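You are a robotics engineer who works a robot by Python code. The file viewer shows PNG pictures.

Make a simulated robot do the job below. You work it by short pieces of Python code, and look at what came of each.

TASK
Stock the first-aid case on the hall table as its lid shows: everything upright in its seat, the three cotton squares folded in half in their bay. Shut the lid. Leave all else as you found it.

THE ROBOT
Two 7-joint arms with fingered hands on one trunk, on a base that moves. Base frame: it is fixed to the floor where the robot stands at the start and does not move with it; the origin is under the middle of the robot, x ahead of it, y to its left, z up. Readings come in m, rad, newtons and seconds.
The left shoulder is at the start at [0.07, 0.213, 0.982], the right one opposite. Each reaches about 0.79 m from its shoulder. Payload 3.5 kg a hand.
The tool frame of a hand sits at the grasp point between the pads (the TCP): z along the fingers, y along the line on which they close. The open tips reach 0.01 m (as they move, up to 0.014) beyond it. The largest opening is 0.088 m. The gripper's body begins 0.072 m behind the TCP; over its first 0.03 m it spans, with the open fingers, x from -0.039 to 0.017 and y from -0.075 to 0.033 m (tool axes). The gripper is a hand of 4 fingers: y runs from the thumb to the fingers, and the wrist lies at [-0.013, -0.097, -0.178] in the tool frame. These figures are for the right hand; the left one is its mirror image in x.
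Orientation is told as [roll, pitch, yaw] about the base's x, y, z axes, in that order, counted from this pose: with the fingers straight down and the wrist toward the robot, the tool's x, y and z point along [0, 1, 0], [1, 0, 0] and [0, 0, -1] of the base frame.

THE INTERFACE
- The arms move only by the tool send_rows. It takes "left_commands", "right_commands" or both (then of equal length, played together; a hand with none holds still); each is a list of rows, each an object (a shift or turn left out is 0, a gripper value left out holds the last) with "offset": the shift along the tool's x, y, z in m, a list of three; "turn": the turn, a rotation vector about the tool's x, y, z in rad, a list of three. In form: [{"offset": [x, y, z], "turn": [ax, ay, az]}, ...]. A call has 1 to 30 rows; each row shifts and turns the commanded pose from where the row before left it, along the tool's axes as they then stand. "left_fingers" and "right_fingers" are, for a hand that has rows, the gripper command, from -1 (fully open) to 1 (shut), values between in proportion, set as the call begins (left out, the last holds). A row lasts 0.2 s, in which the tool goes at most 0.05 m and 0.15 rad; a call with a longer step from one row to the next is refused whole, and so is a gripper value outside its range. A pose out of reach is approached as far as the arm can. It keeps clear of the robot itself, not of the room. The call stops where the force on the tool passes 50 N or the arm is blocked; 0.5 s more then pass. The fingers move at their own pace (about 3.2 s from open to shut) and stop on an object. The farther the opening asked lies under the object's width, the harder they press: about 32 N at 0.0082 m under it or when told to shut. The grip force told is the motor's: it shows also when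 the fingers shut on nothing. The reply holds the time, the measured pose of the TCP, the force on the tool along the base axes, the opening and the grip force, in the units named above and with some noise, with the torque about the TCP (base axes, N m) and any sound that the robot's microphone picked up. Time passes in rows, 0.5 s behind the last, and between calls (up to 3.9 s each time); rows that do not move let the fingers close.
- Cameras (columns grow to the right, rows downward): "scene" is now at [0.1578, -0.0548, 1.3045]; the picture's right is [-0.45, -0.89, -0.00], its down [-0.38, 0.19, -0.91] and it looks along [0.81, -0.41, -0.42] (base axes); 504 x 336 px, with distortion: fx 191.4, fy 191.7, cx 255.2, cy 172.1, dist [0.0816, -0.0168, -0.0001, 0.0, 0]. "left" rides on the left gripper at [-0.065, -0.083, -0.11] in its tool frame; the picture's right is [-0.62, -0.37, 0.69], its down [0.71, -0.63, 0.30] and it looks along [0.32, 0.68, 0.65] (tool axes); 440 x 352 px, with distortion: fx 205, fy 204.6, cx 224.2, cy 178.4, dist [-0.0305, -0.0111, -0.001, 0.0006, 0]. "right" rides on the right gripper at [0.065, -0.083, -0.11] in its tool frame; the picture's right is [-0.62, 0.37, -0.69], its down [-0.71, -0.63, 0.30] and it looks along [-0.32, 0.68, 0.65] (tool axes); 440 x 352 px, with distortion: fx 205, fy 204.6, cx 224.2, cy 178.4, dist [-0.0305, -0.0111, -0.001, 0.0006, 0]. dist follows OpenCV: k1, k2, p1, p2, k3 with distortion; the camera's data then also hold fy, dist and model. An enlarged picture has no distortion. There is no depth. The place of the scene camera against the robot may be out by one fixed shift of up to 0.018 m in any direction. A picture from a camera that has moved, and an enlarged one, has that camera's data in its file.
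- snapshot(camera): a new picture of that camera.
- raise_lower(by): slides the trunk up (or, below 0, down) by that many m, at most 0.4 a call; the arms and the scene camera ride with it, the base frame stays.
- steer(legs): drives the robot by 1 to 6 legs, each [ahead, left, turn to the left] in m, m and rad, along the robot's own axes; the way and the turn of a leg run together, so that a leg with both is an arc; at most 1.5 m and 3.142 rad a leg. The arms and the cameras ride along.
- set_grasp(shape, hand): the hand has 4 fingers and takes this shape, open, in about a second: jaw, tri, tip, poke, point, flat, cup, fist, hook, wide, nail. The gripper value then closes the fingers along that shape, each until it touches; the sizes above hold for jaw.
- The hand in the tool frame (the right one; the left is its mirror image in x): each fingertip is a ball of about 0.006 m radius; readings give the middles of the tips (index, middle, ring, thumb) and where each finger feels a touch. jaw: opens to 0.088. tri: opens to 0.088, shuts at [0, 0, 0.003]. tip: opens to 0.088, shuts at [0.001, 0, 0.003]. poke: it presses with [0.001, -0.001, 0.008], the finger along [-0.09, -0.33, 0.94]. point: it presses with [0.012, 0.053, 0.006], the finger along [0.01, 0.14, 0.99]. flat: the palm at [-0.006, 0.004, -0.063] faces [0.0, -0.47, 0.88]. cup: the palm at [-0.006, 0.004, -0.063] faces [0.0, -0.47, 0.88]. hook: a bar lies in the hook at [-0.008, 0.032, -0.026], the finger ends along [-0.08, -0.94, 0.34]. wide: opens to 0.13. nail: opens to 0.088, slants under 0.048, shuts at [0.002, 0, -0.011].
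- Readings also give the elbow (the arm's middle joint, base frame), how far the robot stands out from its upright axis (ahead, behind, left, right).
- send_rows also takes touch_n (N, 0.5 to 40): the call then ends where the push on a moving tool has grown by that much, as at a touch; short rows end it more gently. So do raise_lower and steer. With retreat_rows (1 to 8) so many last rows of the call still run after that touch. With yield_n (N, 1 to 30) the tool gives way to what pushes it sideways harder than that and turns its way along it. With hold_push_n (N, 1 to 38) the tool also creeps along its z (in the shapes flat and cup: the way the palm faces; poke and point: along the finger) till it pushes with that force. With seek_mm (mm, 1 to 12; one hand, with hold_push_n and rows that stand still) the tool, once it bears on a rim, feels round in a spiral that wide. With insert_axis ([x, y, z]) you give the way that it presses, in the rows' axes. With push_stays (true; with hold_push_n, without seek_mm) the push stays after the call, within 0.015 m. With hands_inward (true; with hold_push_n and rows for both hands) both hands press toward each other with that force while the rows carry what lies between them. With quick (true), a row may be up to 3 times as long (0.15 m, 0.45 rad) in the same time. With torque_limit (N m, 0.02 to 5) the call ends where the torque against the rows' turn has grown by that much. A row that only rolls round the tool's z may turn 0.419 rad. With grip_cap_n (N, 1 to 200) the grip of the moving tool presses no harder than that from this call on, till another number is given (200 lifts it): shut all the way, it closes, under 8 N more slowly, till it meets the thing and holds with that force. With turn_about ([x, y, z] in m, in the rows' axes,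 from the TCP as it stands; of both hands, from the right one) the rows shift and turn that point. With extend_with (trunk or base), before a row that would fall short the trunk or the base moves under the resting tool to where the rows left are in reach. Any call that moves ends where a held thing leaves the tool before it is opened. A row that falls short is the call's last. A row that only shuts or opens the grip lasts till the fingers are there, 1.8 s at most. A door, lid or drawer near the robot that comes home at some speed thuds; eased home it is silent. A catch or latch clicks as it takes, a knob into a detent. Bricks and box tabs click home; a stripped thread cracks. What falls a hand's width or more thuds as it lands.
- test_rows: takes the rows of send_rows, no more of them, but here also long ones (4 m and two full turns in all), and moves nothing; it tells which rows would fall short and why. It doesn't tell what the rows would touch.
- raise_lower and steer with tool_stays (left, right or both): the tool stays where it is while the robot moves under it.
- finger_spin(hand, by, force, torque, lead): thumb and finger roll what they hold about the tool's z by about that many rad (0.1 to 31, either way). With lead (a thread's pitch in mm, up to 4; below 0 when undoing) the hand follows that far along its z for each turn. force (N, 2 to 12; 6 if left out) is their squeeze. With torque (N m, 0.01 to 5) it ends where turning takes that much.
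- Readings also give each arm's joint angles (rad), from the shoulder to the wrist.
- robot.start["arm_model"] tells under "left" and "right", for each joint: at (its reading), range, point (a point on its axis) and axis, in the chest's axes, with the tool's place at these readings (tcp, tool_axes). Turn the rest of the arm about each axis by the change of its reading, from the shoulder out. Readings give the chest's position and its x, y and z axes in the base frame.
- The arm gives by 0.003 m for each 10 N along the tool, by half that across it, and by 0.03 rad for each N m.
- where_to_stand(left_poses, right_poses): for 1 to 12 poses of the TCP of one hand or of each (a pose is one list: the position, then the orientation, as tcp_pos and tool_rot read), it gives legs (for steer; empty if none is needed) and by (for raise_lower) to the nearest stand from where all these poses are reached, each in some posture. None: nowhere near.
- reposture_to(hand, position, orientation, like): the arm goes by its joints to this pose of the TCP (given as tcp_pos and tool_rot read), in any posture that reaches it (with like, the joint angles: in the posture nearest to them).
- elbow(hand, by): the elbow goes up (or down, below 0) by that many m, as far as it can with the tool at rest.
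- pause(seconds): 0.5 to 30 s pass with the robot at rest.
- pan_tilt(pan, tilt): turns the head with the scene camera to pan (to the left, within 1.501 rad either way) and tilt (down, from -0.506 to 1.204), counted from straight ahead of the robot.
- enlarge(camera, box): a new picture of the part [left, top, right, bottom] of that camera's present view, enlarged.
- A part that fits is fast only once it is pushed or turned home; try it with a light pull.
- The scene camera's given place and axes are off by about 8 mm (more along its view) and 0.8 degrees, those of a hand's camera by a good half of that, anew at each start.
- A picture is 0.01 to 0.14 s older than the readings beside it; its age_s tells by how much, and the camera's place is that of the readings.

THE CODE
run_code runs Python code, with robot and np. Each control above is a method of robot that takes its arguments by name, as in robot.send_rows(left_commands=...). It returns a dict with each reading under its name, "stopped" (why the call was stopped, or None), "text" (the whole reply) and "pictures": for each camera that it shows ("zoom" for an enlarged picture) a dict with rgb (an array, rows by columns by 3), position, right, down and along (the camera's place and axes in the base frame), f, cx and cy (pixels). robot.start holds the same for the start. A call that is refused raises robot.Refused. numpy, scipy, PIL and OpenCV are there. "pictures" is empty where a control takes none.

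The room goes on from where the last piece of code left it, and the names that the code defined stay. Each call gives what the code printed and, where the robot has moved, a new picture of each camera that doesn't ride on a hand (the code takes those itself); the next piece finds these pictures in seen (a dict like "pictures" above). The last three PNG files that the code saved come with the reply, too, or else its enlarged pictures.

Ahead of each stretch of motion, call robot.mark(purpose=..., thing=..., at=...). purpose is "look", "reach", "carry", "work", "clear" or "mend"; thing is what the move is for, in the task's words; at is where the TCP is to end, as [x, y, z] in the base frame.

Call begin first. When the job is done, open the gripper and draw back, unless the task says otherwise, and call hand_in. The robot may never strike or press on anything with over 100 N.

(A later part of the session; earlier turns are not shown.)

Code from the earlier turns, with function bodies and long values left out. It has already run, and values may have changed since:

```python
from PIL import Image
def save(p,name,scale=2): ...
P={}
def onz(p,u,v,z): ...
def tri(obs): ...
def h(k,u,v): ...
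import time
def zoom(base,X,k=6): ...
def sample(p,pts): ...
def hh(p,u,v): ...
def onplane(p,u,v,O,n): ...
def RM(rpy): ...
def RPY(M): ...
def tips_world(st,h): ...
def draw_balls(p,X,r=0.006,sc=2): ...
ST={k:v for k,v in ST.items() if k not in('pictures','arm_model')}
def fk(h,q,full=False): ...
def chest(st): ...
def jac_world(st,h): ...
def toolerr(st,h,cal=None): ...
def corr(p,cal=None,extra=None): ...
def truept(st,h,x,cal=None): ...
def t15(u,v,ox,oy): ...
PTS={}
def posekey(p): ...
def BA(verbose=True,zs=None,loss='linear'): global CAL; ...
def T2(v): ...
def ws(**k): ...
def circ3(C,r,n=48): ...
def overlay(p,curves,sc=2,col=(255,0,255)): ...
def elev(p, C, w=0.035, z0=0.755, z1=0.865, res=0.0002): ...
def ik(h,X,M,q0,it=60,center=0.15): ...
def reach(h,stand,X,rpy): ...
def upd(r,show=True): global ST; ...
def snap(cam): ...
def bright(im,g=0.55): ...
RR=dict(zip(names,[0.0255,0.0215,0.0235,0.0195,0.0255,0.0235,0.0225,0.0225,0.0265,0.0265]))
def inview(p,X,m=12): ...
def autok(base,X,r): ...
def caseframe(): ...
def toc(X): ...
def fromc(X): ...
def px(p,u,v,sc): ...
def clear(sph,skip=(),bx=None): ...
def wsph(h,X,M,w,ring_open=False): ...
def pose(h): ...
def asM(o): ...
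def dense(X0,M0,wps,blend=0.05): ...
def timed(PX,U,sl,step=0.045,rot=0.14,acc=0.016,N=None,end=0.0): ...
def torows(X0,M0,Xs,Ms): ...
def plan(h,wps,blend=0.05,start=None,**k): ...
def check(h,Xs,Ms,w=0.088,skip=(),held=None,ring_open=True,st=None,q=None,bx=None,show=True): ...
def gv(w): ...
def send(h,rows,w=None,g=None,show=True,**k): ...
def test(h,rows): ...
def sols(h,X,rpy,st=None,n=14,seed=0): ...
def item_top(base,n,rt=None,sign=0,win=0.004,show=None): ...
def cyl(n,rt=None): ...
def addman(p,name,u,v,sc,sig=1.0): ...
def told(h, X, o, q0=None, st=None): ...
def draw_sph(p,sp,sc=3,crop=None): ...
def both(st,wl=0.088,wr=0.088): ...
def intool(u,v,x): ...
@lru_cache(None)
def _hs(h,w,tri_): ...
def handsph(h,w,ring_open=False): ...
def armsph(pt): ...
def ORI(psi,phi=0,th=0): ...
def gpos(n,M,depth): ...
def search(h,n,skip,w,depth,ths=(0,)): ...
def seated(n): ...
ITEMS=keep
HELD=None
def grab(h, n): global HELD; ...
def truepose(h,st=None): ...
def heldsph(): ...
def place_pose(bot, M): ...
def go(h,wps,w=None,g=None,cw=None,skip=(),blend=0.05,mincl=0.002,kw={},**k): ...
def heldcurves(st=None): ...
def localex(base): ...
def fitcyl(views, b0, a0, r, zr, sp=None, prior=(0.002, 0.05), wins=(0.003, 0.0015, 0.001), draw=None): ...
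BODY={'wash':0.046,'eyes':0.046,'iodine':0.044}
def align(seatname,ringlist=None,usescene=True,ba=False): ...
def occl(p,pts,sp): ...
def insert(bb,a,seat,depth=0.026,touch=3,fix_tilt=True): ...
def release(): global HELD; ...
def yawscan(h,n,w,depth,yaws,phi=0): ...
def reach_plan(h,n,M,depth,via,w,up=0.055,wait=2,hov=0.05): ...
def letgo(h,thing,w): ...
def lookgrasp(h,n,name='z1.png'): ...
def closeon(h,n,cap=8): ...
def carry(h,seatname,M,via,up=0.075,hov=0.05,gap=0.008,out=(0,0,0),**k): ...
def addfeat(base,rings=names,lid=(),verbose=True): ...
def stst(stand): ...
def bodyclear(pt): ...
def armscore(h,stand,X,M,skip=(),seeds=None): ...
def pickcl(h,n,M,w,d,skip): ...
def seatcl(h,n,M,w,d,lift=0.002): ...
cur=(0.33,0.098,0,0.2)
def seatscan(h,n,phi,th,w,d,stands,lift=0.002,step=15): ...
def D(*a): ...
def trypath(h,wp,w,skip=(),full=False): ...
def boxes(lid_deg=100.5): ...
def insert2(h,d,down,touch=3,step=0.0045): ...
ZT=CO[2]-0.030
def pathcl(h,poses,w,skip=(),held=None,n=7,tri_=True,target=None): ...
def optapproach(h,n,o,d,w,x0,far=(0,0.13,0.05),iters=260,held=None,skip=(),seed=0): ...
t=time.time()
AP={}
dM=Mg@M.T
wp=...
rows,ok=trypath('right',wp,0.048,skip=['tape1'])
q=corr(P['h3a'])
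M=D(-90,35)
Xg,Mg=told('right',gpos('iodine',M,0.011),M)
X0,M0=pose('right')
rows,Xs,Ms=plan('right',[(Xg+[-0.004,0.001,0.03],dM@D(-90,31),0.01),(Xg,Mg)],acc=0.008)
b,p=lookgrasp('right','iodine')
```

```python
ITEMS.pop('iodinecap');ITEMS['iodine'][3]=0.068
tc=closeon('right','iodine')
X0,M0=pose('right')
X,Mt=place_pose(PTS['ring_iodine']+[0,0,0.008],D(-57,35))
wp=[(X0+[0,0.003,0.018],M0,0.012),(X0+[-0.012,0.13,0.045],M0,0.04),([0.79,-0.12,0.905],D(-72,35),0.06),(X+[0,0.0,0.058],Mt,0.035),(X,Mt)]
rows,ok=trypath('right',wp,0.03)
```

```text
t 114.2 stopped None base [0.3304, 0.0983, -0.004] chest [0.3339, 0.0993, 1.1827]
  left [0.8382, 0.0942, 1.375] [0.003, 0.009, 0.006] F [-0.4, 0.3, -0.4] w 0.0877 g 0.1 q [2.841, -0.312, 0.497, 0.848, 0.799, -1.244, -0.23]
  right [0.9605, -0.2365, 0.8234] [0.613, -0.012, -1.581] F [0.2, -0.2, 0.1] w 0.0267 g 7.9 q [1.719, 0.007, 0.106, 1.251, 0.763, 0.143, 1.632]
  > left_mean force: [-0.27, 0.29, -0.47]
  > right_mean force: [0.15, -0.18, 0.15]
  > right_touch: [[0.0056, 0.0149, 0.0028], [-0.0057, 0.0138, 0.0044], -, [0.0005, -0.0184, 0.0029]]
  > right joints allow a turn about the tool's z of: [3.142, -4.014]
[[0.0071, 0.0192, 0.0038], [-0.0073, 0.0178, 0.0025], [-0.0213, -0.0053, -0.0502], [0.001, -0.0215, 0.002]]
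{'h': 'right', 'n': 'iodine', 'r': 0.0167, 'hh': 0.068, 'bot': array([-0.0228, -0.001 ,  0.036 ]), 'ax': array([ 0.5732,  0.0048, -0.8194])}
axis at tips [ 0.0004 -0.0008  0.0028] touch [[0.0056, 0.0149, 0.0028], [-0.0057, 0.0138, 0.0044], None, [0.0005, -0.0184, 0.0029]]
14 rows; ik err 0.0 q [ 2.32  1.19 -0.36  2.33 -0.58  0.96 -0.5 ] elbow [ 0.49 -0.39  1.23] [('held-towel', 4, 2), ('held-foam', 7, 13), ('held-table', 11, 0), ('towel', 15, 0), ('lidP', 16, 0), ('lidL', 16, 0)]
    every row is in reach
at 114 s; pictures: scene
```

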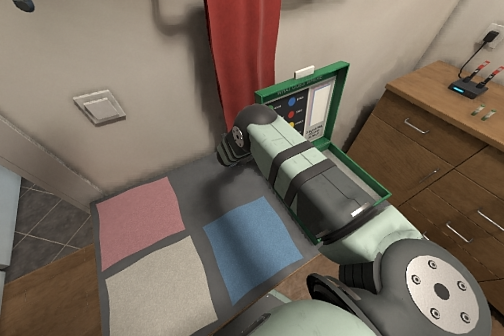

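```python
wp[1]=(X0+[-0.012,0.13,0.03],M0,0.04)
rows,ok=trypath('right',wp,0.03)
if ok:
    robot.mark(purpose='carry',thing='iodine bottle',at=(X-[0,0,0.03]).tolist());send('right',rows)
    BODY['iodine']=0.046
    bb,a,seat=align('iodine')
```

```text
14 rows; ik err 0.0 q [ 2.33  1.19 -0.36  2.33 -0.58  0.96 -0.5 ] elbow [ 0.49 -0.39  1.23] [('held-foam', 7, 13), ('held-towel', 8, 2), ('held-table', 11, 0), ('towel', 15, 0), ('lidP', 16, 0), ('lidL', 16, 0)]
    every row is in reach
t 118.0 stopped None base [0.3304, 0.0983, -0.004] chest [0.3322, 0.0978, 1.1831]
  left [0.8379, 0.094, 1.3751] [0.003, 0.009, 0.006] F [-0.3, 0.2, -0.1] w 0.0877 g 0.0 q [2.836, -0.309, 0.497, 0.846, 0.806, -1.241, -0.239]
  right [0.7172, -0.2754, 0.861] [0.602, -0.009, -0.995] F [0.5, -0.2, -0.4] w 0.027 g 7.2 q [2.443, 1.236, -0.436, 2.328, -0.524, 0.941, -0.508]
  > right_touch: [[0.0061, 0.0156, 0.003], [-0.0062, 0.015, 0.0035], -, [0.0001, -0.0187, 0.0019]]
  > right joints allow a turn about the tool's z of: [0.0, -3.665]
right [('ring_iodine', [1.0, -0.6, 0.0])]
scene [('ring_iodine', [0.1, -0.1, 0.0]), ('ring_tapeR', [0.1, 0.2, 0.0])]
fitcyl shift [-0.7  0.8] axis [ 0.352 -0.004  0.936] inliers [(6, 19), (7, 15)]
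ex [-0.7  0.4 -0.4  0.4  0.6 -0.1] bottom minus seat mm [-8.4 -1.2 13.9]
at 118 s; pictures: scene, fit.png
```

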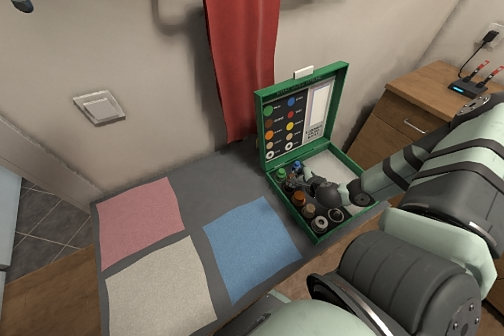

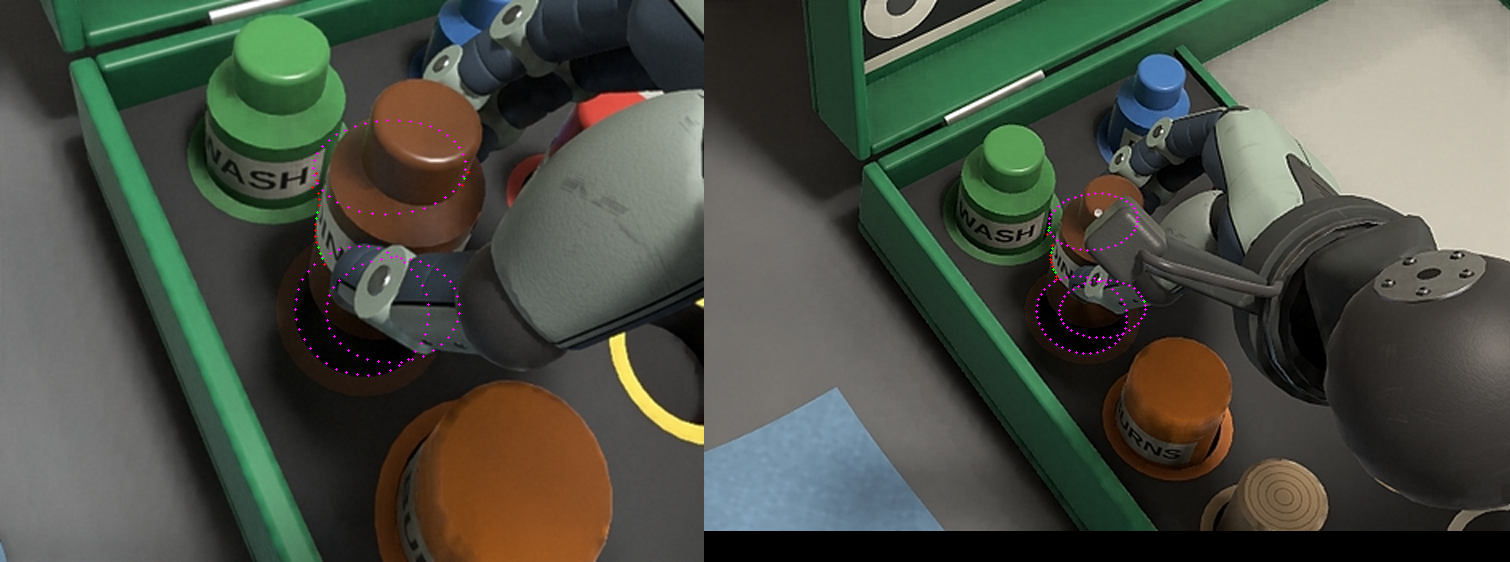

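```python
b=snap('right');bs=snap('scene');ex=localex(b)
Xt,Mt_=truepose('right');bot=Xt+Mt_@HELD['bot']+ex[:3];ax=Mt_@HELD['ax'];print(np.round((bot-seat)*1000,1),ax)
def prof(bot,ax,zr):
    e=np.cross(ax,[0,1,0]);e/=np.linalg.norm(e);g=np.cross(ax,e);t=np.linspace(0,2*np.pi,50)[:,None]
    return [bot+ax*z+r*(np.cos(t)*e+np.sin(t)*g) for z,r in zr]
IODP=[(0.002,0.0167),(0.0485,0.0167),(0.067,0.011)]
p=zoom(b,seat+[0,0,0.035],3);ps=zoom(bs,seat+[0,0,0.03],6)
cv=prof(bot,ax,IODP)+[circ3(seat,RR['iodine']-0.005)]
q=corr(p,extra=ex);q['rgb']=bright(q['rgb'],0.55);Image.fromarray(overlay(q,cv,2.5)).save('z1.png')
qs=corr(ps,extra=localex(bs));qs['rgb']=bright(qs['rgb'],0.55);Image.fromarray(overlay(qs,cv,3)[200:850,400:1100]).save('z2.png')
```

```text
[ 1.1 -2.4 12.3] [-0.002   0.0084  1.    ]
at 118 s; pictures: z1.png, z2.png
```

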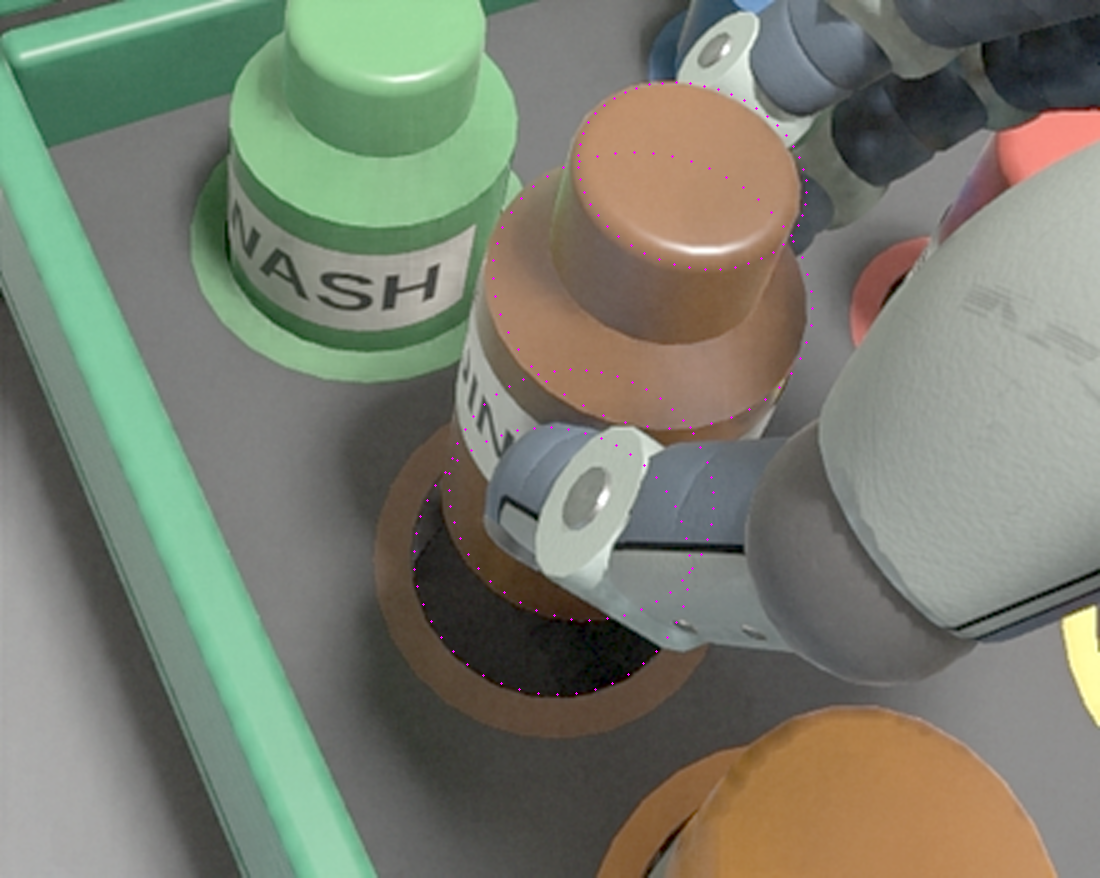

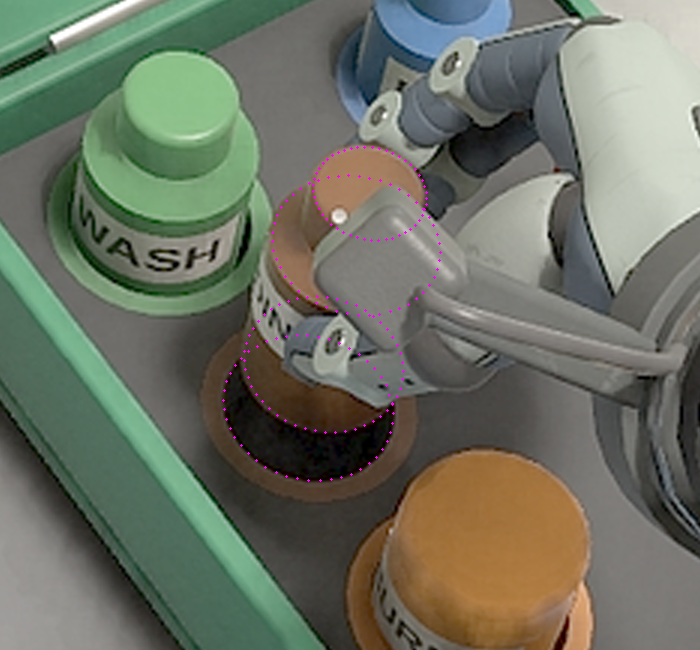

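```python
dp=insert(bot+[0.0004,0.0003,0],np.array([0,0,1.]),seat,depth=0.024)
b=snap('right');p=zoom(b,seat+[0,0,0.015],2.3);p['rgb']=bright(p['rgb'],0.6);save(p,'z1.png')
```

```text
t 120.5 stopped stopped in row 8 (right hand): the force on the tool changed by as much as was asked; the commanded pose now lies on the row's line, as far along as the tool got base [0.3304, 0.0982, -0.004] chest [0.3323, 0.098, 1.1827]
  left [0.8386, 0.094, 1.3746] [0.003, 0.009, 0.006] F [-0.3, 0.6, -0.4] w 0.0877 g 0.0 q [2.834, -0.311, 0.494, 0.841, 0.803, -1.244, -0.237]
  right [0.7166, -0.2735, 0.8285] [0.602, -0.009, -0.997] F [0.3, -0.9, 1.3] w 0.0276 g 8.0 q [2.269, 1.599, -0.131, 2.25, -0.433, 0.906, -0.794]
  > right_touch: [[0.0067, 0.0149, 0.0022], [-0.0064, 0.0143, 0.0037], -, [0.0004, -0.0184, 0.0021]]
  > right joints allow a turn about the tool's z of: [0.0, -2.443]
  > stopped in row 8 (right hand): the force on the tool changed by as much as was asked; the commanded pose now lies on the row's line, as far along as the tool got
went [ -0.6   1.9 -32.5] asked [-1.5  2.1  0. ] below top mm 20.2
at 121 s; pictures: scene, z1.png
```

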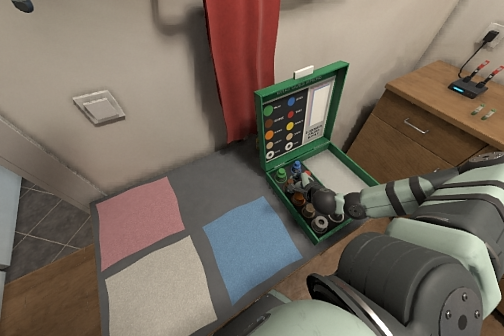

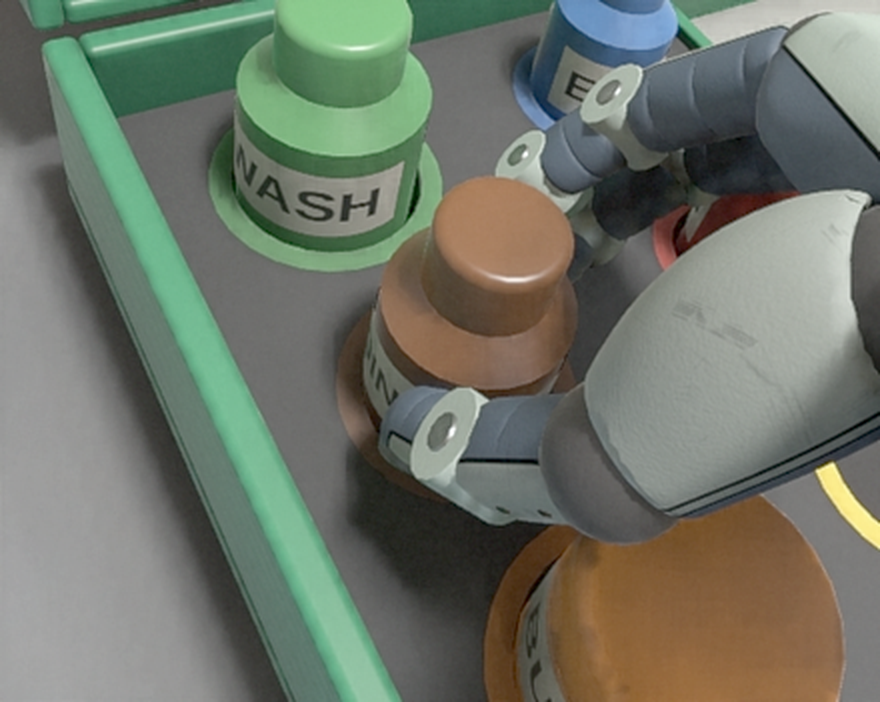

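```python
addman(P['h1b'],'top_arn',816,311,2.5,2);addman(P['h2a'],'top_arn',618,335,2,2);addman(P['h3a'],'top_arn',486,346,2,3)
BA(False);CO,CM=caseframe();ZT=CO[2]-0.030;ZH=CO[2]-0.0215;BX=boxes();print(CO,PTS['top_arn'],PTS['top_tape1'])
release();ITEMS['iodinecap']=[*ITEMS['iodine'][:2],0.011,0.068,ZH];ITEMS['iodine'][3]=0.052
ITEMS['arnica']=[*PTS['top_arn'][:2],0.0167,round(PTS['top_arn'][2]-ZT,4),ZT];print(ITEMS['arnica'])
zt=PTS['top_tape1'][2]
a1=onz(*px(P['h1b'],750,858,2.5),zt);a2=onz(*px(P['h2'],627,473,2.5),zt);print(a1,a2)
ITEMS['tape2']=[*((a1+a2)/2)[:2],0.02,0.03,ZT]
o=[]
for psi in range(-85,-35,5):
    for phi in range(-55,-20,5):
        M=D(psi,phi);c_,k=pickcl('right','tape2',M,0.052,0.011,[])
        if c_>0.005: o.append((round(c_*1000),psi,phi,k,round(float(armscore('right',cur,gpos('tape2',M,0.011),M)[0]),2)))
print(sorted(o,reverse=True))
for o in[(-60,-40),(-65,-36),(-55,-43)]:
    AP[o]=optapproach('right','tape2',o,0.011,0.052,[0.01,0.02,0.03,0,0,0.02],far=(0,0.17,0.04),iters=400)
```

```text
[ 0.6616 -0.3063  0.809 ] [ 0.9742 -0.3058  0.8336] [ 0.8938 -0.2161  0.8096]
[np.float64(0.9742169836585249), np.float64(-0.3058232610759669), 0.0167, np.float64(0.0546), np.float64(0.7789536310699984)]
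[ 0.8817 -0.3189  0.8096] [ 0.8809 -0.3193  0.8096]
[(12, -60, -40, 'towel', 0.12), (11, -50, -45, 'arnica', 0.2), (11, -55, -40, 'lidP', 0.22), (10, -55, -45, 'arnica', 0.14), (10, -65, -35, 'towel', 0.11), (9, -40, -55, 'lidP', 0.16), (9, -45, -50, 'arnica', 0.17), (9, -60, -35, 'lidP', 0.15), (7, -45, -55, 'arnica', 0.21), (7, -50, -50, 'arnica', 0.18), (7, -65, -30, 'lidP', 0.07)]
[0.0065 0.0067 0.0166 0.0051 0.0061 0.0017] (np.float64(0.012034261093051259), 'towel', np.float64(2.0))
[ 0.0061  0.0072  0.0101  0.012  -0.0032  0.0015] (np.float64(0.009771735062003108), 'towel', np.float64(2.0))
[0.0056 0.0034 0.0127 0.0026 0.0013 0.0081] (np.float64(0.012252811024492587), 'arnica', np.float64(2.0))
at 121 s; pictures: none, as the robot has not moved
```

```python
for dz in(0.2,0.15,0.1):
    s=(0.33,0.098,0,dz)
    print(dz,[(o,round(float(armscore('right',s,gpos('tape2',D(*o),0.011),D(*o))[0]),2)) for o in[(-60,-40),(-55,-42)]],[round(float(armscore('right',s,seatcl('right','tape2',D(p_,-42),0.046,0.011)[2],D(p_,-42))[0]),2) for p_ in(-80,-95,-110)])
X0,M0=pose('right');o=(-56,-42);M=D(*o);Xg,Mg=told('right',gpos('tape2',M,0.011),M,q0=[1.6,0,0,0.8,0.8,-0.8,0.6]);dM=Mg@M.T;print(Xg)
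wp=[(X0+[0,0,0.055],M0,0.025),([0.79,-0.13,0.90],D(-56,0),0.06),(Xg+[0.008,0.17,0.045],dM@D(*o),0.04),(Xg+[0.0056,0.02,0.028],dM@D(*o),0.01),(Xg,Mg)]
rows,ok=trypath('right',wp,0.052,skip=['iodine','iodinecap','tape2'])
```

```text
0.2 [((-60, -40), 0.12), ((-55, -42), 0.2)] [0.42, 0.55, 0.67]
0.15 [((-60, -40), 0.12), ((-55, -42), 0.2)] [0.3, 0.43, 0.56]
0.1 [((-60, -40), 0.12), ((-55, -42), 0.2)] [0.2, 0.34, 0.48]
[ 0.8823 -0.3234  0.8026]
18 rows; ik err 0.013 q [ 1.26 -0.07 -0.65  0.42  0.61 -1.05  0.42] elbow [ 0.67 -0.11  1.07] [('towel2', 9, 15), ('towel', 10, 15), ('cL', 12, 0), ('tabs', 12, 0), ('lidP', 13, 14), ('burns', 13, 0)]
    every row is in reach
at 121 s; pictures: scene
```

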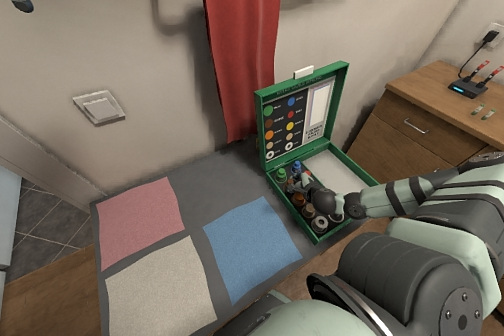

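```python
def opt2(h,n,o,d,w,x0,sh,iters=700,held=None,skip=(),seed=0,maxr=0.56,Xg=None):
    Xg=gpos(n,D(*o),d) if Xg is None else Xg;rng=np.random.default_rng(seed);x0=np.array(x0,float);K=len(x0)
    def mk(x): return [(Xg+v[:3],(o[0]+v[3]*500,o[1]+v[4]*500)) for v in x]+[(Xg,o[:2])]
    def sc(x):
        ps=mk(x);r=max(np.linalg.norm(X+D(*oo)@[0,-0.097,-0.178]-sh) for X,oo in ps[:-1])
        cl=[pathcl(h,ps[i:i+2],w,skip,held,n=6,target=n)[0] for i in range(K)]
        return min(cl)+0.1*sum(min(c,0.02) for c in cl)-0.5*max(0,r-maxr)-0.015*np.linalg.norm(x-x0)
    x=x0.copy();s=sc(x)
    for i in range(iters):
        y=x.copy();j=rng.integers(K);y[j]+=rng.normal(0,0.006*(1-0.8*i/iters),5);y[0,1]=x0[0,1];sy=sc(y)
        if sy>s: x,s=y,sy
    ps=mk(x)
    for i,(X,oo) in enumerate(ps): print('  ',np.round(X-Xg,4),np.round(oo,1),round(np.linalg.norm(X+D(*oo)@[0,-0.097,-0.178]-sh),3),pathcl(h,ps[i:i+2],w,skip,held,target=n) if i<K else '')
    return ps
sh=np.array([0.402,-0.114,1.182])
AP2=opt2('right','tape2',(-56,-42),0.011,0.052,[[0,0.18,0.05,0.04,0.03],[0.012,0.08,0.035,0.012,0.008],[0.006,0.015,0.026,0,0]],sh,skip=['iodine','iodinecap'])
```

```text
[0.   0.18 0.05] [-36. -27.] 0.492 (np.float64(0.02011301794399707), 'towel', np.float64(1.0))
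   [0.0134 0.0825 0.0339] [-50.5 -37.5] 0.556 (np.float64(0.011145020911480646), 'lidP', np.float64(1.0))
   [0.0094 0.0226 0.0222] [-39.4 -47.9] 0.554 (np.float64(0.010296610181311339), 'lidP', np.float64(0.3333333333333333))
   [0. 0. 0.] [-56 -42] 0.585
at 121 s; pictures: none, as the robot has not moved
```

```python
sh=np.array([0.402,-0.114,1.082])
AP2=opt2('right','tape2',(-57,-41),0.011,0.052,[[0,0.18,0.05,0.03,0.02],[0.012,0.08,0.035,0.008,0.004],[0.006,0.012,0.024,0,0]],sh,skip=['iodine','iodinecap'],maxr=0.555)
X0,M0=pose('right')
wp=[(X0+[0,0,0.06],M0,0.03),([0.80,-0.125,0.99],D(-45,-5))]
rows,ok=trypath('right',wp,0.04,skip=['iodine'])
if ok:
    letgo('right','iodine bottle',0.039)
    robot.mark(purpose='reach',thing='tape roll behind the lid',at=[0.882,-0.323,0.803]);send('right',rows,show=False)
    upd(robot.raise_lower(by=-0.1))
```

```text
[0.   0.18 0.05] [-42. -31.] 0.489 (np.float64(0.019963043903837772), 'towel', np.float64(1.0))
   [0.0135 0.0816 0.0292] [-54.4 -36.9] 0.537 (np.float64(0.012702148489946517), 'tape2', np.float64(0.8333333333333333))
   [0.0048 0.0065 0.0149] [-50.  -45.1] 0.541 (np.float64(0.012792074177666216), 'tape2', np.float64(1.0))
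   [0. 0. 0.] [-57 -41] 0.55 
10 rows; ik err 0.0 q [ 2.5   0.02  0.43  2.08  0.88 -0.1   0.79] elbow [ 0.6  -0.11  1.4 ] [('iodinecap', 7, 0), ('burns', 12, 0), ('tabs', 14, 0), ('cL', 16, 0), ('wash', 17, 0), ('foam', 20, 0)]
    every row is in reach
t 127.0 stopped None base [0.3304, 0.0982, -0.004] chest [0.3326, 0.0996, 1.0828]
  left [0.8378, 0.0941, 1.2757] [0.003, 0.009, 0.006] F [-0.4, 0.6, -0.3] w 0.0877 g 0.0 q [2.836, -0.316, 0.49, 0.838, 0.798, -1.25, -0.232]
  right [0.7984, -0.1243, 0.8889] [-0.085, -0.005, -0.785] F [0.2, -0.4, 0.0] w 0.0387 g 0.1 q [2.536, -0.065, 0.349, 2.114, 0.756, -0.105, 0.85]
at 127 s; pictures: scene
```

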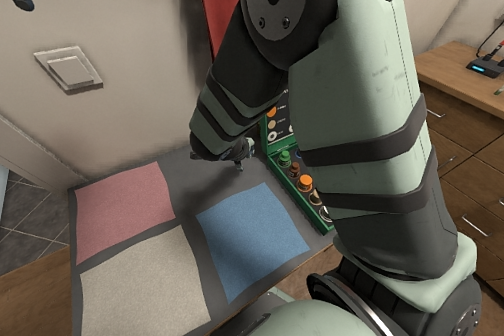

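```python
o=(-57,-41);M=D(*o);Xg,Mg=told('right',gpos('tape2',M,0.011),M,q0=[1.8,0,0,1.0,0.8,-0.8,0.6]);dM=Mg@M.T
wp=[(Xg+[0.0,0.165,0.052],dM@D(-45,-31),0.04),(Xg+[0.0125,0.085,0.034],dM@D(-54,-37),0.02),(Xg+[0.008,0.03,0.028],dM@D(-53,-41))]
rows,Xs,Ms=plan('right',wp,step=0.03,acc=0.012);check('right',Xs+toolerr(ST,'right')[0],Ms,w=0.054,ring_open=True)
t=robot.test_rows(right_commands=rows)['text'];print(t)
if t.startswith('every'):
    send('right',rows,w=0.054)
    b=snap('right');cv=sum([cyl(n) for n in['tape2','arnica']],[])
    q=corr(b);q['rgb']=bright(q['rgb'],0.75);Image.fromarray(overlay(q,cv,2.5)).save('right.png')
    p=zoom(b,[*ITEMS['tape2'][:2],0.80],3);q=corr(p);q['rgb']=bright(q['rgb'],0.75);Image.fromarray(overlay(q,cv,2)).save('z1.png')
```

```text
11 rows; ik err 0.0 q [ 1.74 -0.14 -0.22  0.9   1.   -0.74  0.04] elbow [ 0.69 -0.08  1.1 ] [('tape2', 10, 10), ('lidP', 11, 10), ('lidB', 11, 10), ('towel2', 12, 9), ('lidL', 14, 10), ('towel', 21, 10)]
every row is in reach
right fingertips at the last pose, as now bent (base frame): [[0.908, -0.311, 0.823], [0.899, -0.317, 0.832], [0.898, -0.279, 0.878], [0.874, -0.272, 0.828]]
t 130.3 stopped None base [0.3304, 0.0982, -0.004] chest [0.3337, 0.0994, 1.0826]
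  left [0.8383, 0.0939, 1.2749] [0.003, 0.009, 0.006] F [-0.2, 0.5, -0.4] w 0.0877 g 0.0 q [2.84, -0.314, 0.496, 0.845, 0.801, -1.246, -0.234]
  right [0.8907, -0.2918, 0.8296] [-0.718, -0.007, -0.937] F [0.5, 0.1, 0.2] w 0.053 g 0.1 q [1.752, -0.154, -0.237, 0.923, 0.972, -0.744, 0.058]
  > right joints allow a turn about the tool's z of: [0.524, -1.745]
at 130 s; pictures: scene, right.png, z1.png
```

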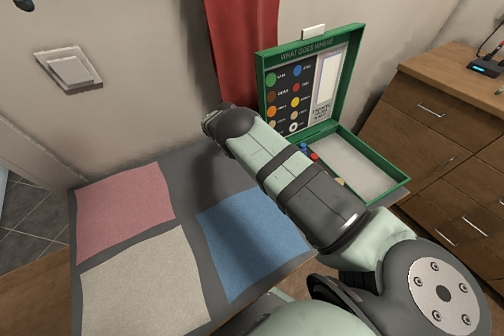

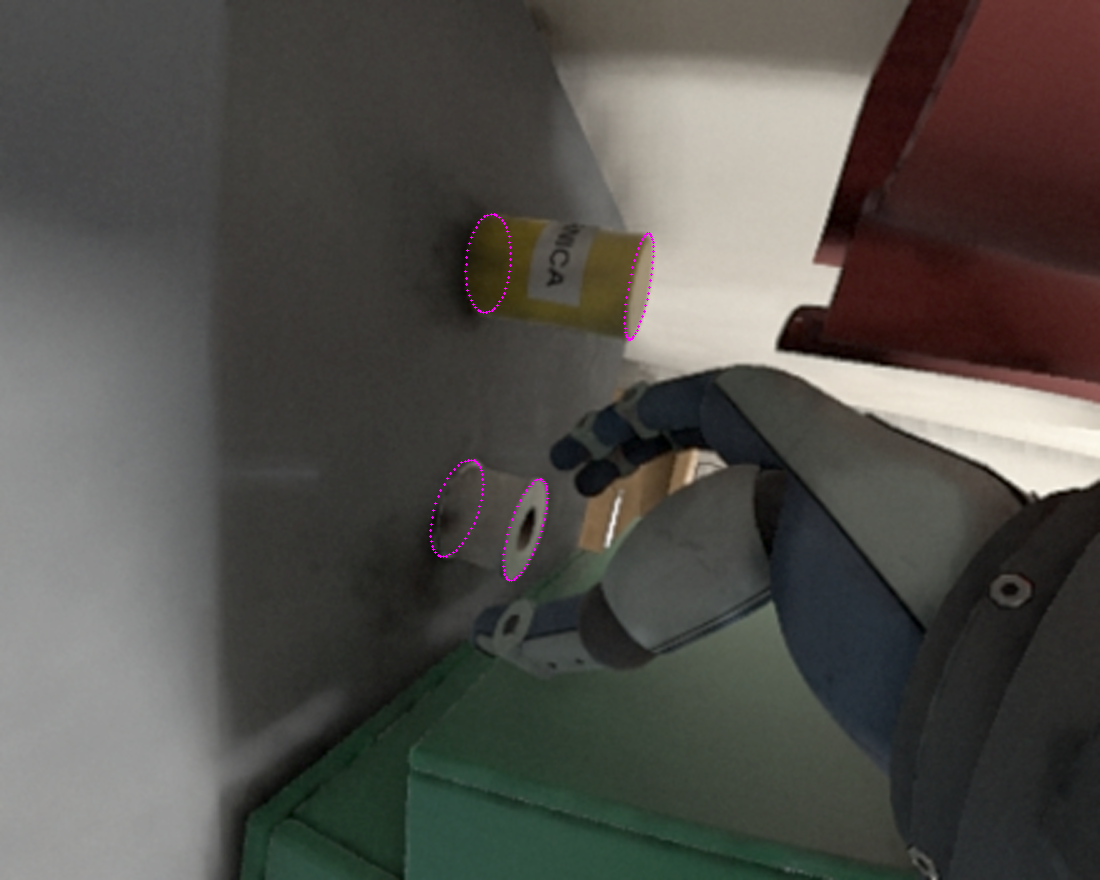

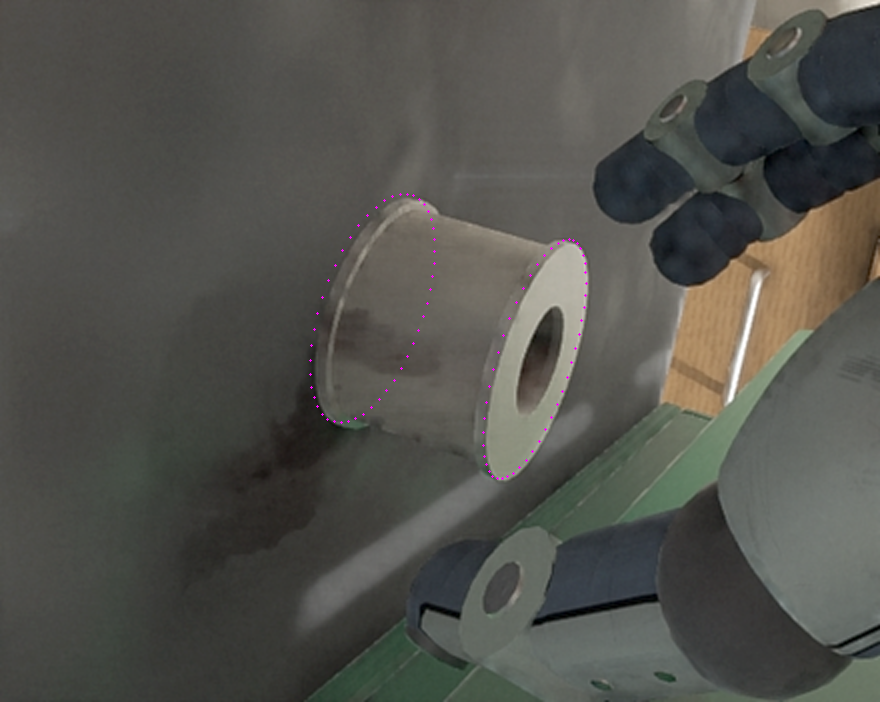

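```python
P['h4']=b
M=D(*o);Xg,Mg=told('right',gpos('tape2',M,0.0115),M);dM=Mg@M.T
wp=[(Xg+[0.005,0.008,0.018],dM@D(-54,-42),0.008),(Xg,Mg)]
rows,Xs,Ms=plan('right',wp,acc=0.007);check('right',Xs+toolerr(ST,'right')[0],Ms,w=0.053,ring_open=True)
send('right',rows)
b,p=lookgrasp('right','tape2')
```

```text
5 rows; ik err 0.0 q [ 1.63 -0.1  -0.32  0.79  0.93 -0.82  0.11] elbow [ 0.7  -0.09  1.07] [('tape2', 5, 4), ('table', 8, 4), ('towel2', 10, 0), ('lidP', 14, 1), ('lidB', 14, 1), ('arnica', 15, 4)]
t 131.7 stopped None base [0.3304, 0.0983, -0.004] chest [0.3336, 0.0993, 1.0826]
  left [0.8382, 0.0938, 1.275] [0.003, 0.009, 0.006] F [0.0, 0.6, -0.2] w 0.0877 g 0.0 q [2.84, -0.312, 0.496, 0.845, 0.801, -1.246, -0.234]
  right [0.881, -0.3234, 0.8019] [-0.717, -0.003, -1.012] F [0.6, 0.2, 0.2] w 0.053 g 0.0 q [1.646, -0.086, -0.291, 0.81, 0.951, -0.792, 0.082]
  > right joints allow a turn about the tool's z of: [0.349, -1.745]
at 132 s; pictures: scene, z1.png
```

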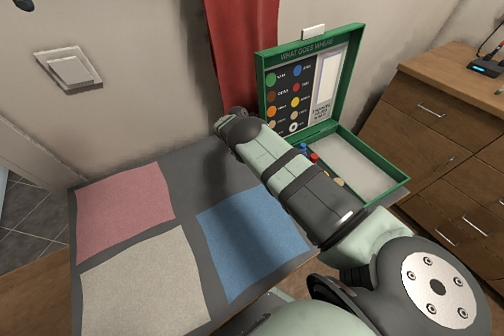

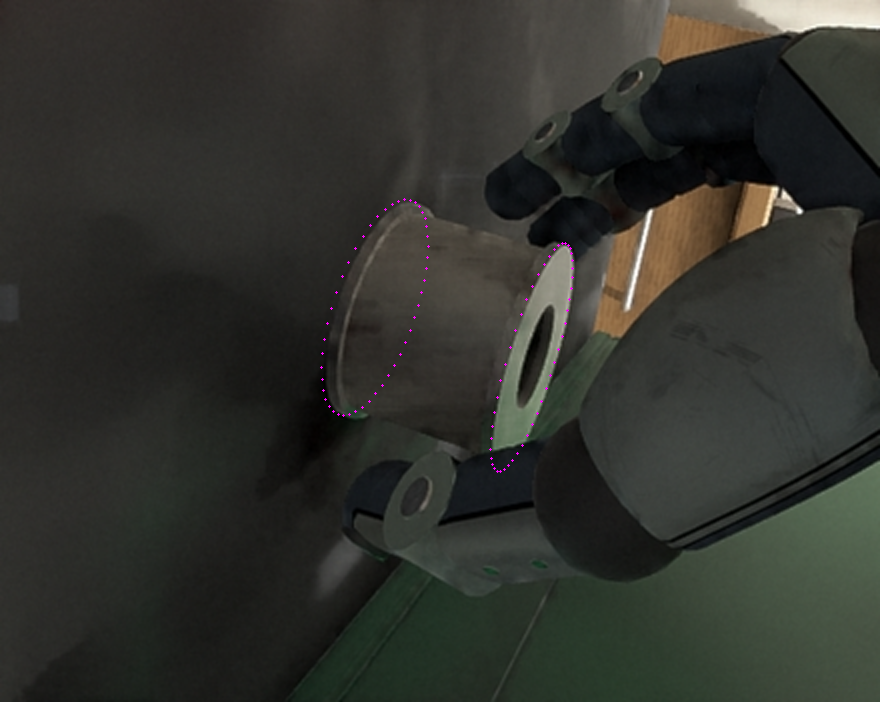

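```python
cur=(0.33,0.098,0,0.1)
seatscan('right','tape2',-41,0,0.046,0.0115,[cur],0.0,step=10)
tc=closeon('right','tape2')
X0,M0=pose('right')
X,Mt=place_pose(PTS['ring_tapeR']+[0,0,0.031],D(-92,-41))
wp=[(X0+[0.004,0.006,0.012],M0,0.008),(X0+[0.012,0.085,0.028],dM@D(-55,-38),0.02),(X0+[0.0,0.175,0.055],dM@D(-50,-36),0.04),([0.76,-0.15,0.90],D(-65,-38),0.06),(X+[0,0.0,0.04],Mt,0.03),(X,Mt)]
rows,ok=trypath('right',wp,0.034)
```

```text
seat psi -120 3 crepe2 [0.55]
    seat psi -110 7 crepe2 [0.47]
    seat psi -100 6 iodinecap [0.38]
    seat psi -90 8 foam [0.29]
    seat psi -80 8 foam [0.2]
    seat psi -70 5 crepe2 [0.1]
    seat psi 40 1 cF [-0.02]
    seat psi 50 3 cF [0.06]
    seat psi 60 5 cF [0.08]
    seat psi 70 8 foam [0.09]
    seat psi 80 8 foam [0.11]
    seat psi 90 8 foam [0.1]
    seat psi 100 4 cF [0.09]
    seat psi 110 2 cF [0.07]
t 133.4 stopped None base [0.3304, 0.0982, -0.004] chest [0.3337, 0.0992, 1.0826]
  left [0.8383, 0.0938, 1.2749] [0.003, 0.009, 0.006] F [0.0, 0.6, -0.4] w 0.0877 g 0.1 q [2.84, -0.312, 0.496, 0.845, 0.801, -1.246, -0.234]
  right [0.8812, -0.3232, 0.8019] [-0.717, -0.003, -1.01] F [0.3, 0.3, 0.3] w 0.0344 g 7.4 q [1.646, -0.087, -0.29, 0.812, 0.951, -0.791, 0.082]
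  > left_mean force: [-0.08, 0.58, -0.27]
  > right_mean force: [0.46, 0.04, 0.17]
  > right_touch: [[0.0058, 0.0179, 0.0023], [-0.007, 0.0191, 0.0028], -, [0.0003, -0.0199, 0.0017]]
  > right joints allow a turn about the tool's z of: [0.349, -1.745]
[[0.0067, 0.0218, 0.003], [-0.0069, 0.0219, 0.003], [-0.021, -0.0064, -0.0513], [0.0, -0.0247, 0.0022]]
{'h': 'right', 'n': 'tape2', 'r': 0.02, 'hh': 0.03, 'bot': array([ 0.0127, -0.0002,  0.0169]), 'ax': array([-0.6591, -0.0037, -0.7521])}
axis at tips [ 0.0001 -0.0003  0.0026] touch [[0.0058, 0.0179, 0.0023], [-0.007, 0.0191, 0.0028], None, [0.0003, -0.0199, 0.0017]]
17 rows; ik err 0.0 q [ 2.35  0.22 -0.18  2.24  0.92 -0.44  0.83] elbow [ 0.63 -0.18  1.26] [('held-table', 9, 0), ('towel', 12, 0), ('towel2', 13, 1), ('arnica', 16, 0), ('table', 17, 0), ('held-cF', 17, 16)]
    every row is in reach
at 133 s; pictures: scene
```

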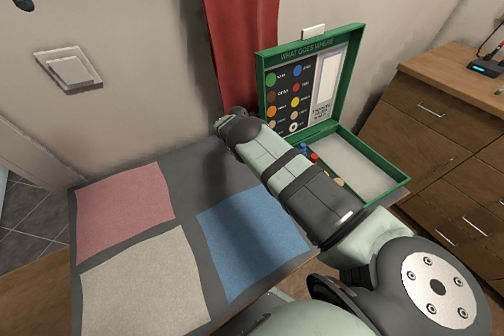

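```python
X,Mt=place_pose(PTS['ring_tapeR']+[0,0,0.031],D(-88,-41));wp[-2:]=[(X+[0,0.0,0.04],Mt,0.03),(X,Mt)]
rows,Xs,Ms=plan('right',wp,step=0.038,acc=0.011);check('right',Xs+toolerr(ST,'right')[0],Ms,w=0.034,held=heldsph(),ring_open=True)
t=robot.test_rows(right_commands=rows)['text'];print(t)
if t.startswith('every'):
    robot.mark(purpose='carry',thing='tape roll',at=(X-[0,0,0.031]).tolist());send('right',rows)
    b=snap('right');bs=snap('scene');seat=PTS['ring_tapeR']
    addfeat(b,rings=['tapeR','arnica']);addfeat(bs,rings=['tapeR','arnica'])
    ex=localex(b);print(np.round(ex*1000,1))
    p=zoom(b,seat+[0,0,0.03],2.2);ps=zoom(bs,seat+[0,0,0.03],6)
    cv=heldcurves()+[circ3(PTS['ring_'+n],RR[n]) for n in['tapeL','tapeR','arnica','crepeR']]+[circ3(seat+[0,0,0.024],0.005,20),circ3(seat,0.007,20)]
    Image.fromarray(overlay(corr(p),cv,2.3)).save('z1.png');Image.fromarray(overlay(corr(ps),cv,2)).save('z2.png')
    Xt,Mt_=truepose('right');bot=Xt+Mt_@HELD['bot']+ex[:3];print(np.round((bot-seat)*1000,1),Mt_@HELD['ax'])
```

```text
20 rows; ik err 0.0 q [ 2.35  0.2  -0.17  2.27  0.91 -0.38  0.82] elbow [ 0.63 -0.18  1.27] [('held-table', 6, 0), ('towel', 12, 1), ('towel2', 12, 1), ('table', 15, 0), ('arnica', 16, 0), ('lidP', 17, 0)]
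every row is in reach
right fingertips at the last pose, as now bent (base frame): [[0.552, -0.364, 0.853], [0.542, -0.365, 0.862], [0.566, -0.336, 0.912], [0.547, -0.317, 0.858]]
t 138.0 stopped None base [0.3304, 0.0983, -0.004] chest [0.3327, 0.0986, 1.0833]
  left [0.838, 0.0938, 1.275] [0.001, 0.009, 0.006] F [0.0, 0.5, -0.7] w 0.0877 g 0.1 q [2.838, -0.311, 0.497, 0.846, 0.801, -1.243, -0.234]
  right [0.548, -0.3425, 0.8597] [-0.719, -0.002, -1.548] F [0.4, -0.4, 0.2] w 0.0338 g 8.5 q [2.374, 0.335, -0.08, 2.272, 1.087, -0.344, 0.798]
  > right_touch: [[0.0077, 0.018, 0.0029], [-0.0068, 0.0187, 0.0015], -, [0.0007, -0.0199, 0.002]]
  > right joints allow a turn about the tool's z of: [2.618, -4.712]
right [('ring_tapeR', [-1.7, -0.8, 0.0]), ('ring_arnica', [-0.8, -0.7, 0.0])]
scene [('ring_tapeR', [0.1, -0.0, 0.0]), ('ring_arnica', [0.1, 0.0, 0.0])]
[ 0.6 -0.  -0.6  0.2 -0.6  0.1]
[-0.6 -0.3 28.9] [-0.0006  0.0027  1.    ]
at 138 s; pictures: scene, z1.png, z2.png
```

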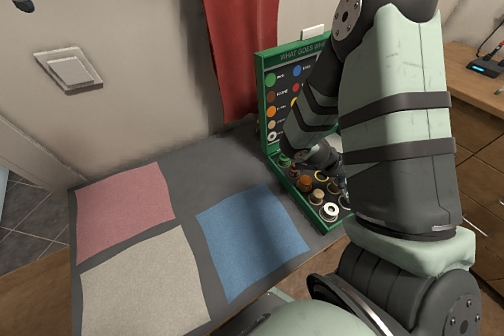

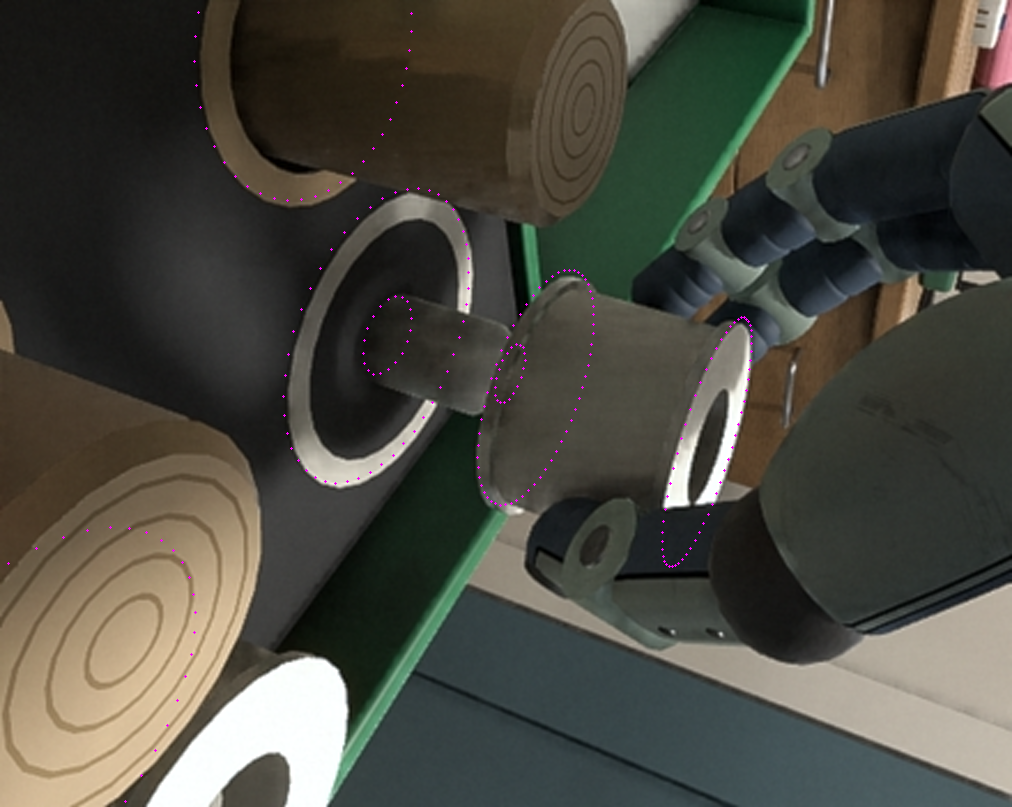

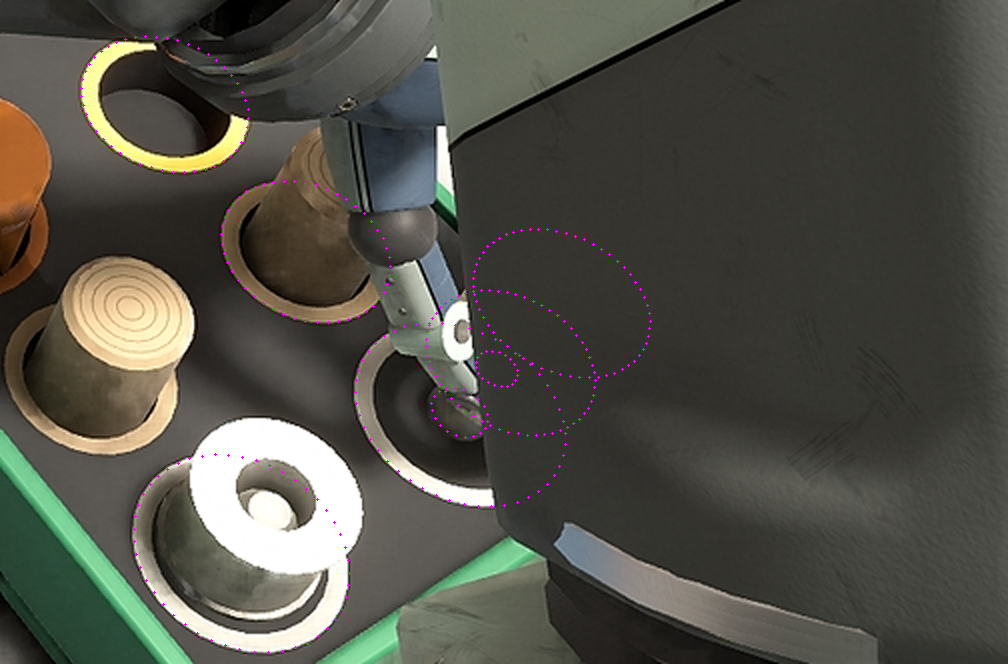

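```python
insert2('right',(seat-bot),bot[2]-seat[2]+0.003)
b=snap('right');p=zoom(b,seat+[0,0,0.015],2.2);save(p,'z1.png')
```

```text
t 140.4 stopped stopped in row 8 (right hand): the force on the tool changed by as much as was asked; the commanded pose now lies on the row's line, as far along as the tool got base [0.3304, 0.0982, -0.004] chest [0.3329, 0.0986, 1.0832]
  left [0.8384, 0.0935, 1.2748] [0.003, 0.009, 0.006] F [0.0, 0.2, -0.4] w 0.0877 g 0.0 q [2.838, -0.312, 0.496, 0.846, 0.801, -1.243, -0.234]
  right [0.5487, -0.3426, 0.8303] [-0.719, -0.003, -1.548] F [0.6, -0.6, 1.1] w 0.0332 g 7.9 q [2.262, 0.349, -0.063, 2.232, 1.061, -0.297, 0.85]
  > right_touch: [[0.0067, 0.0179, 0.0026], [-0.006, 0.0176, 0.0027], -, [-0.0006, -0.0195, 0.0019]]
  > right joints allow a turn about the tool's z of: [2.618, -4.712]
  > stopped in row 8 (right hand): the force on the tool changed by as much as was asked; the commanded pose now lies on the row's line, as far along as the tool got
went [  0.7  -0.1 -29.4]
at 140 s; pictures: scene, z1.png
```

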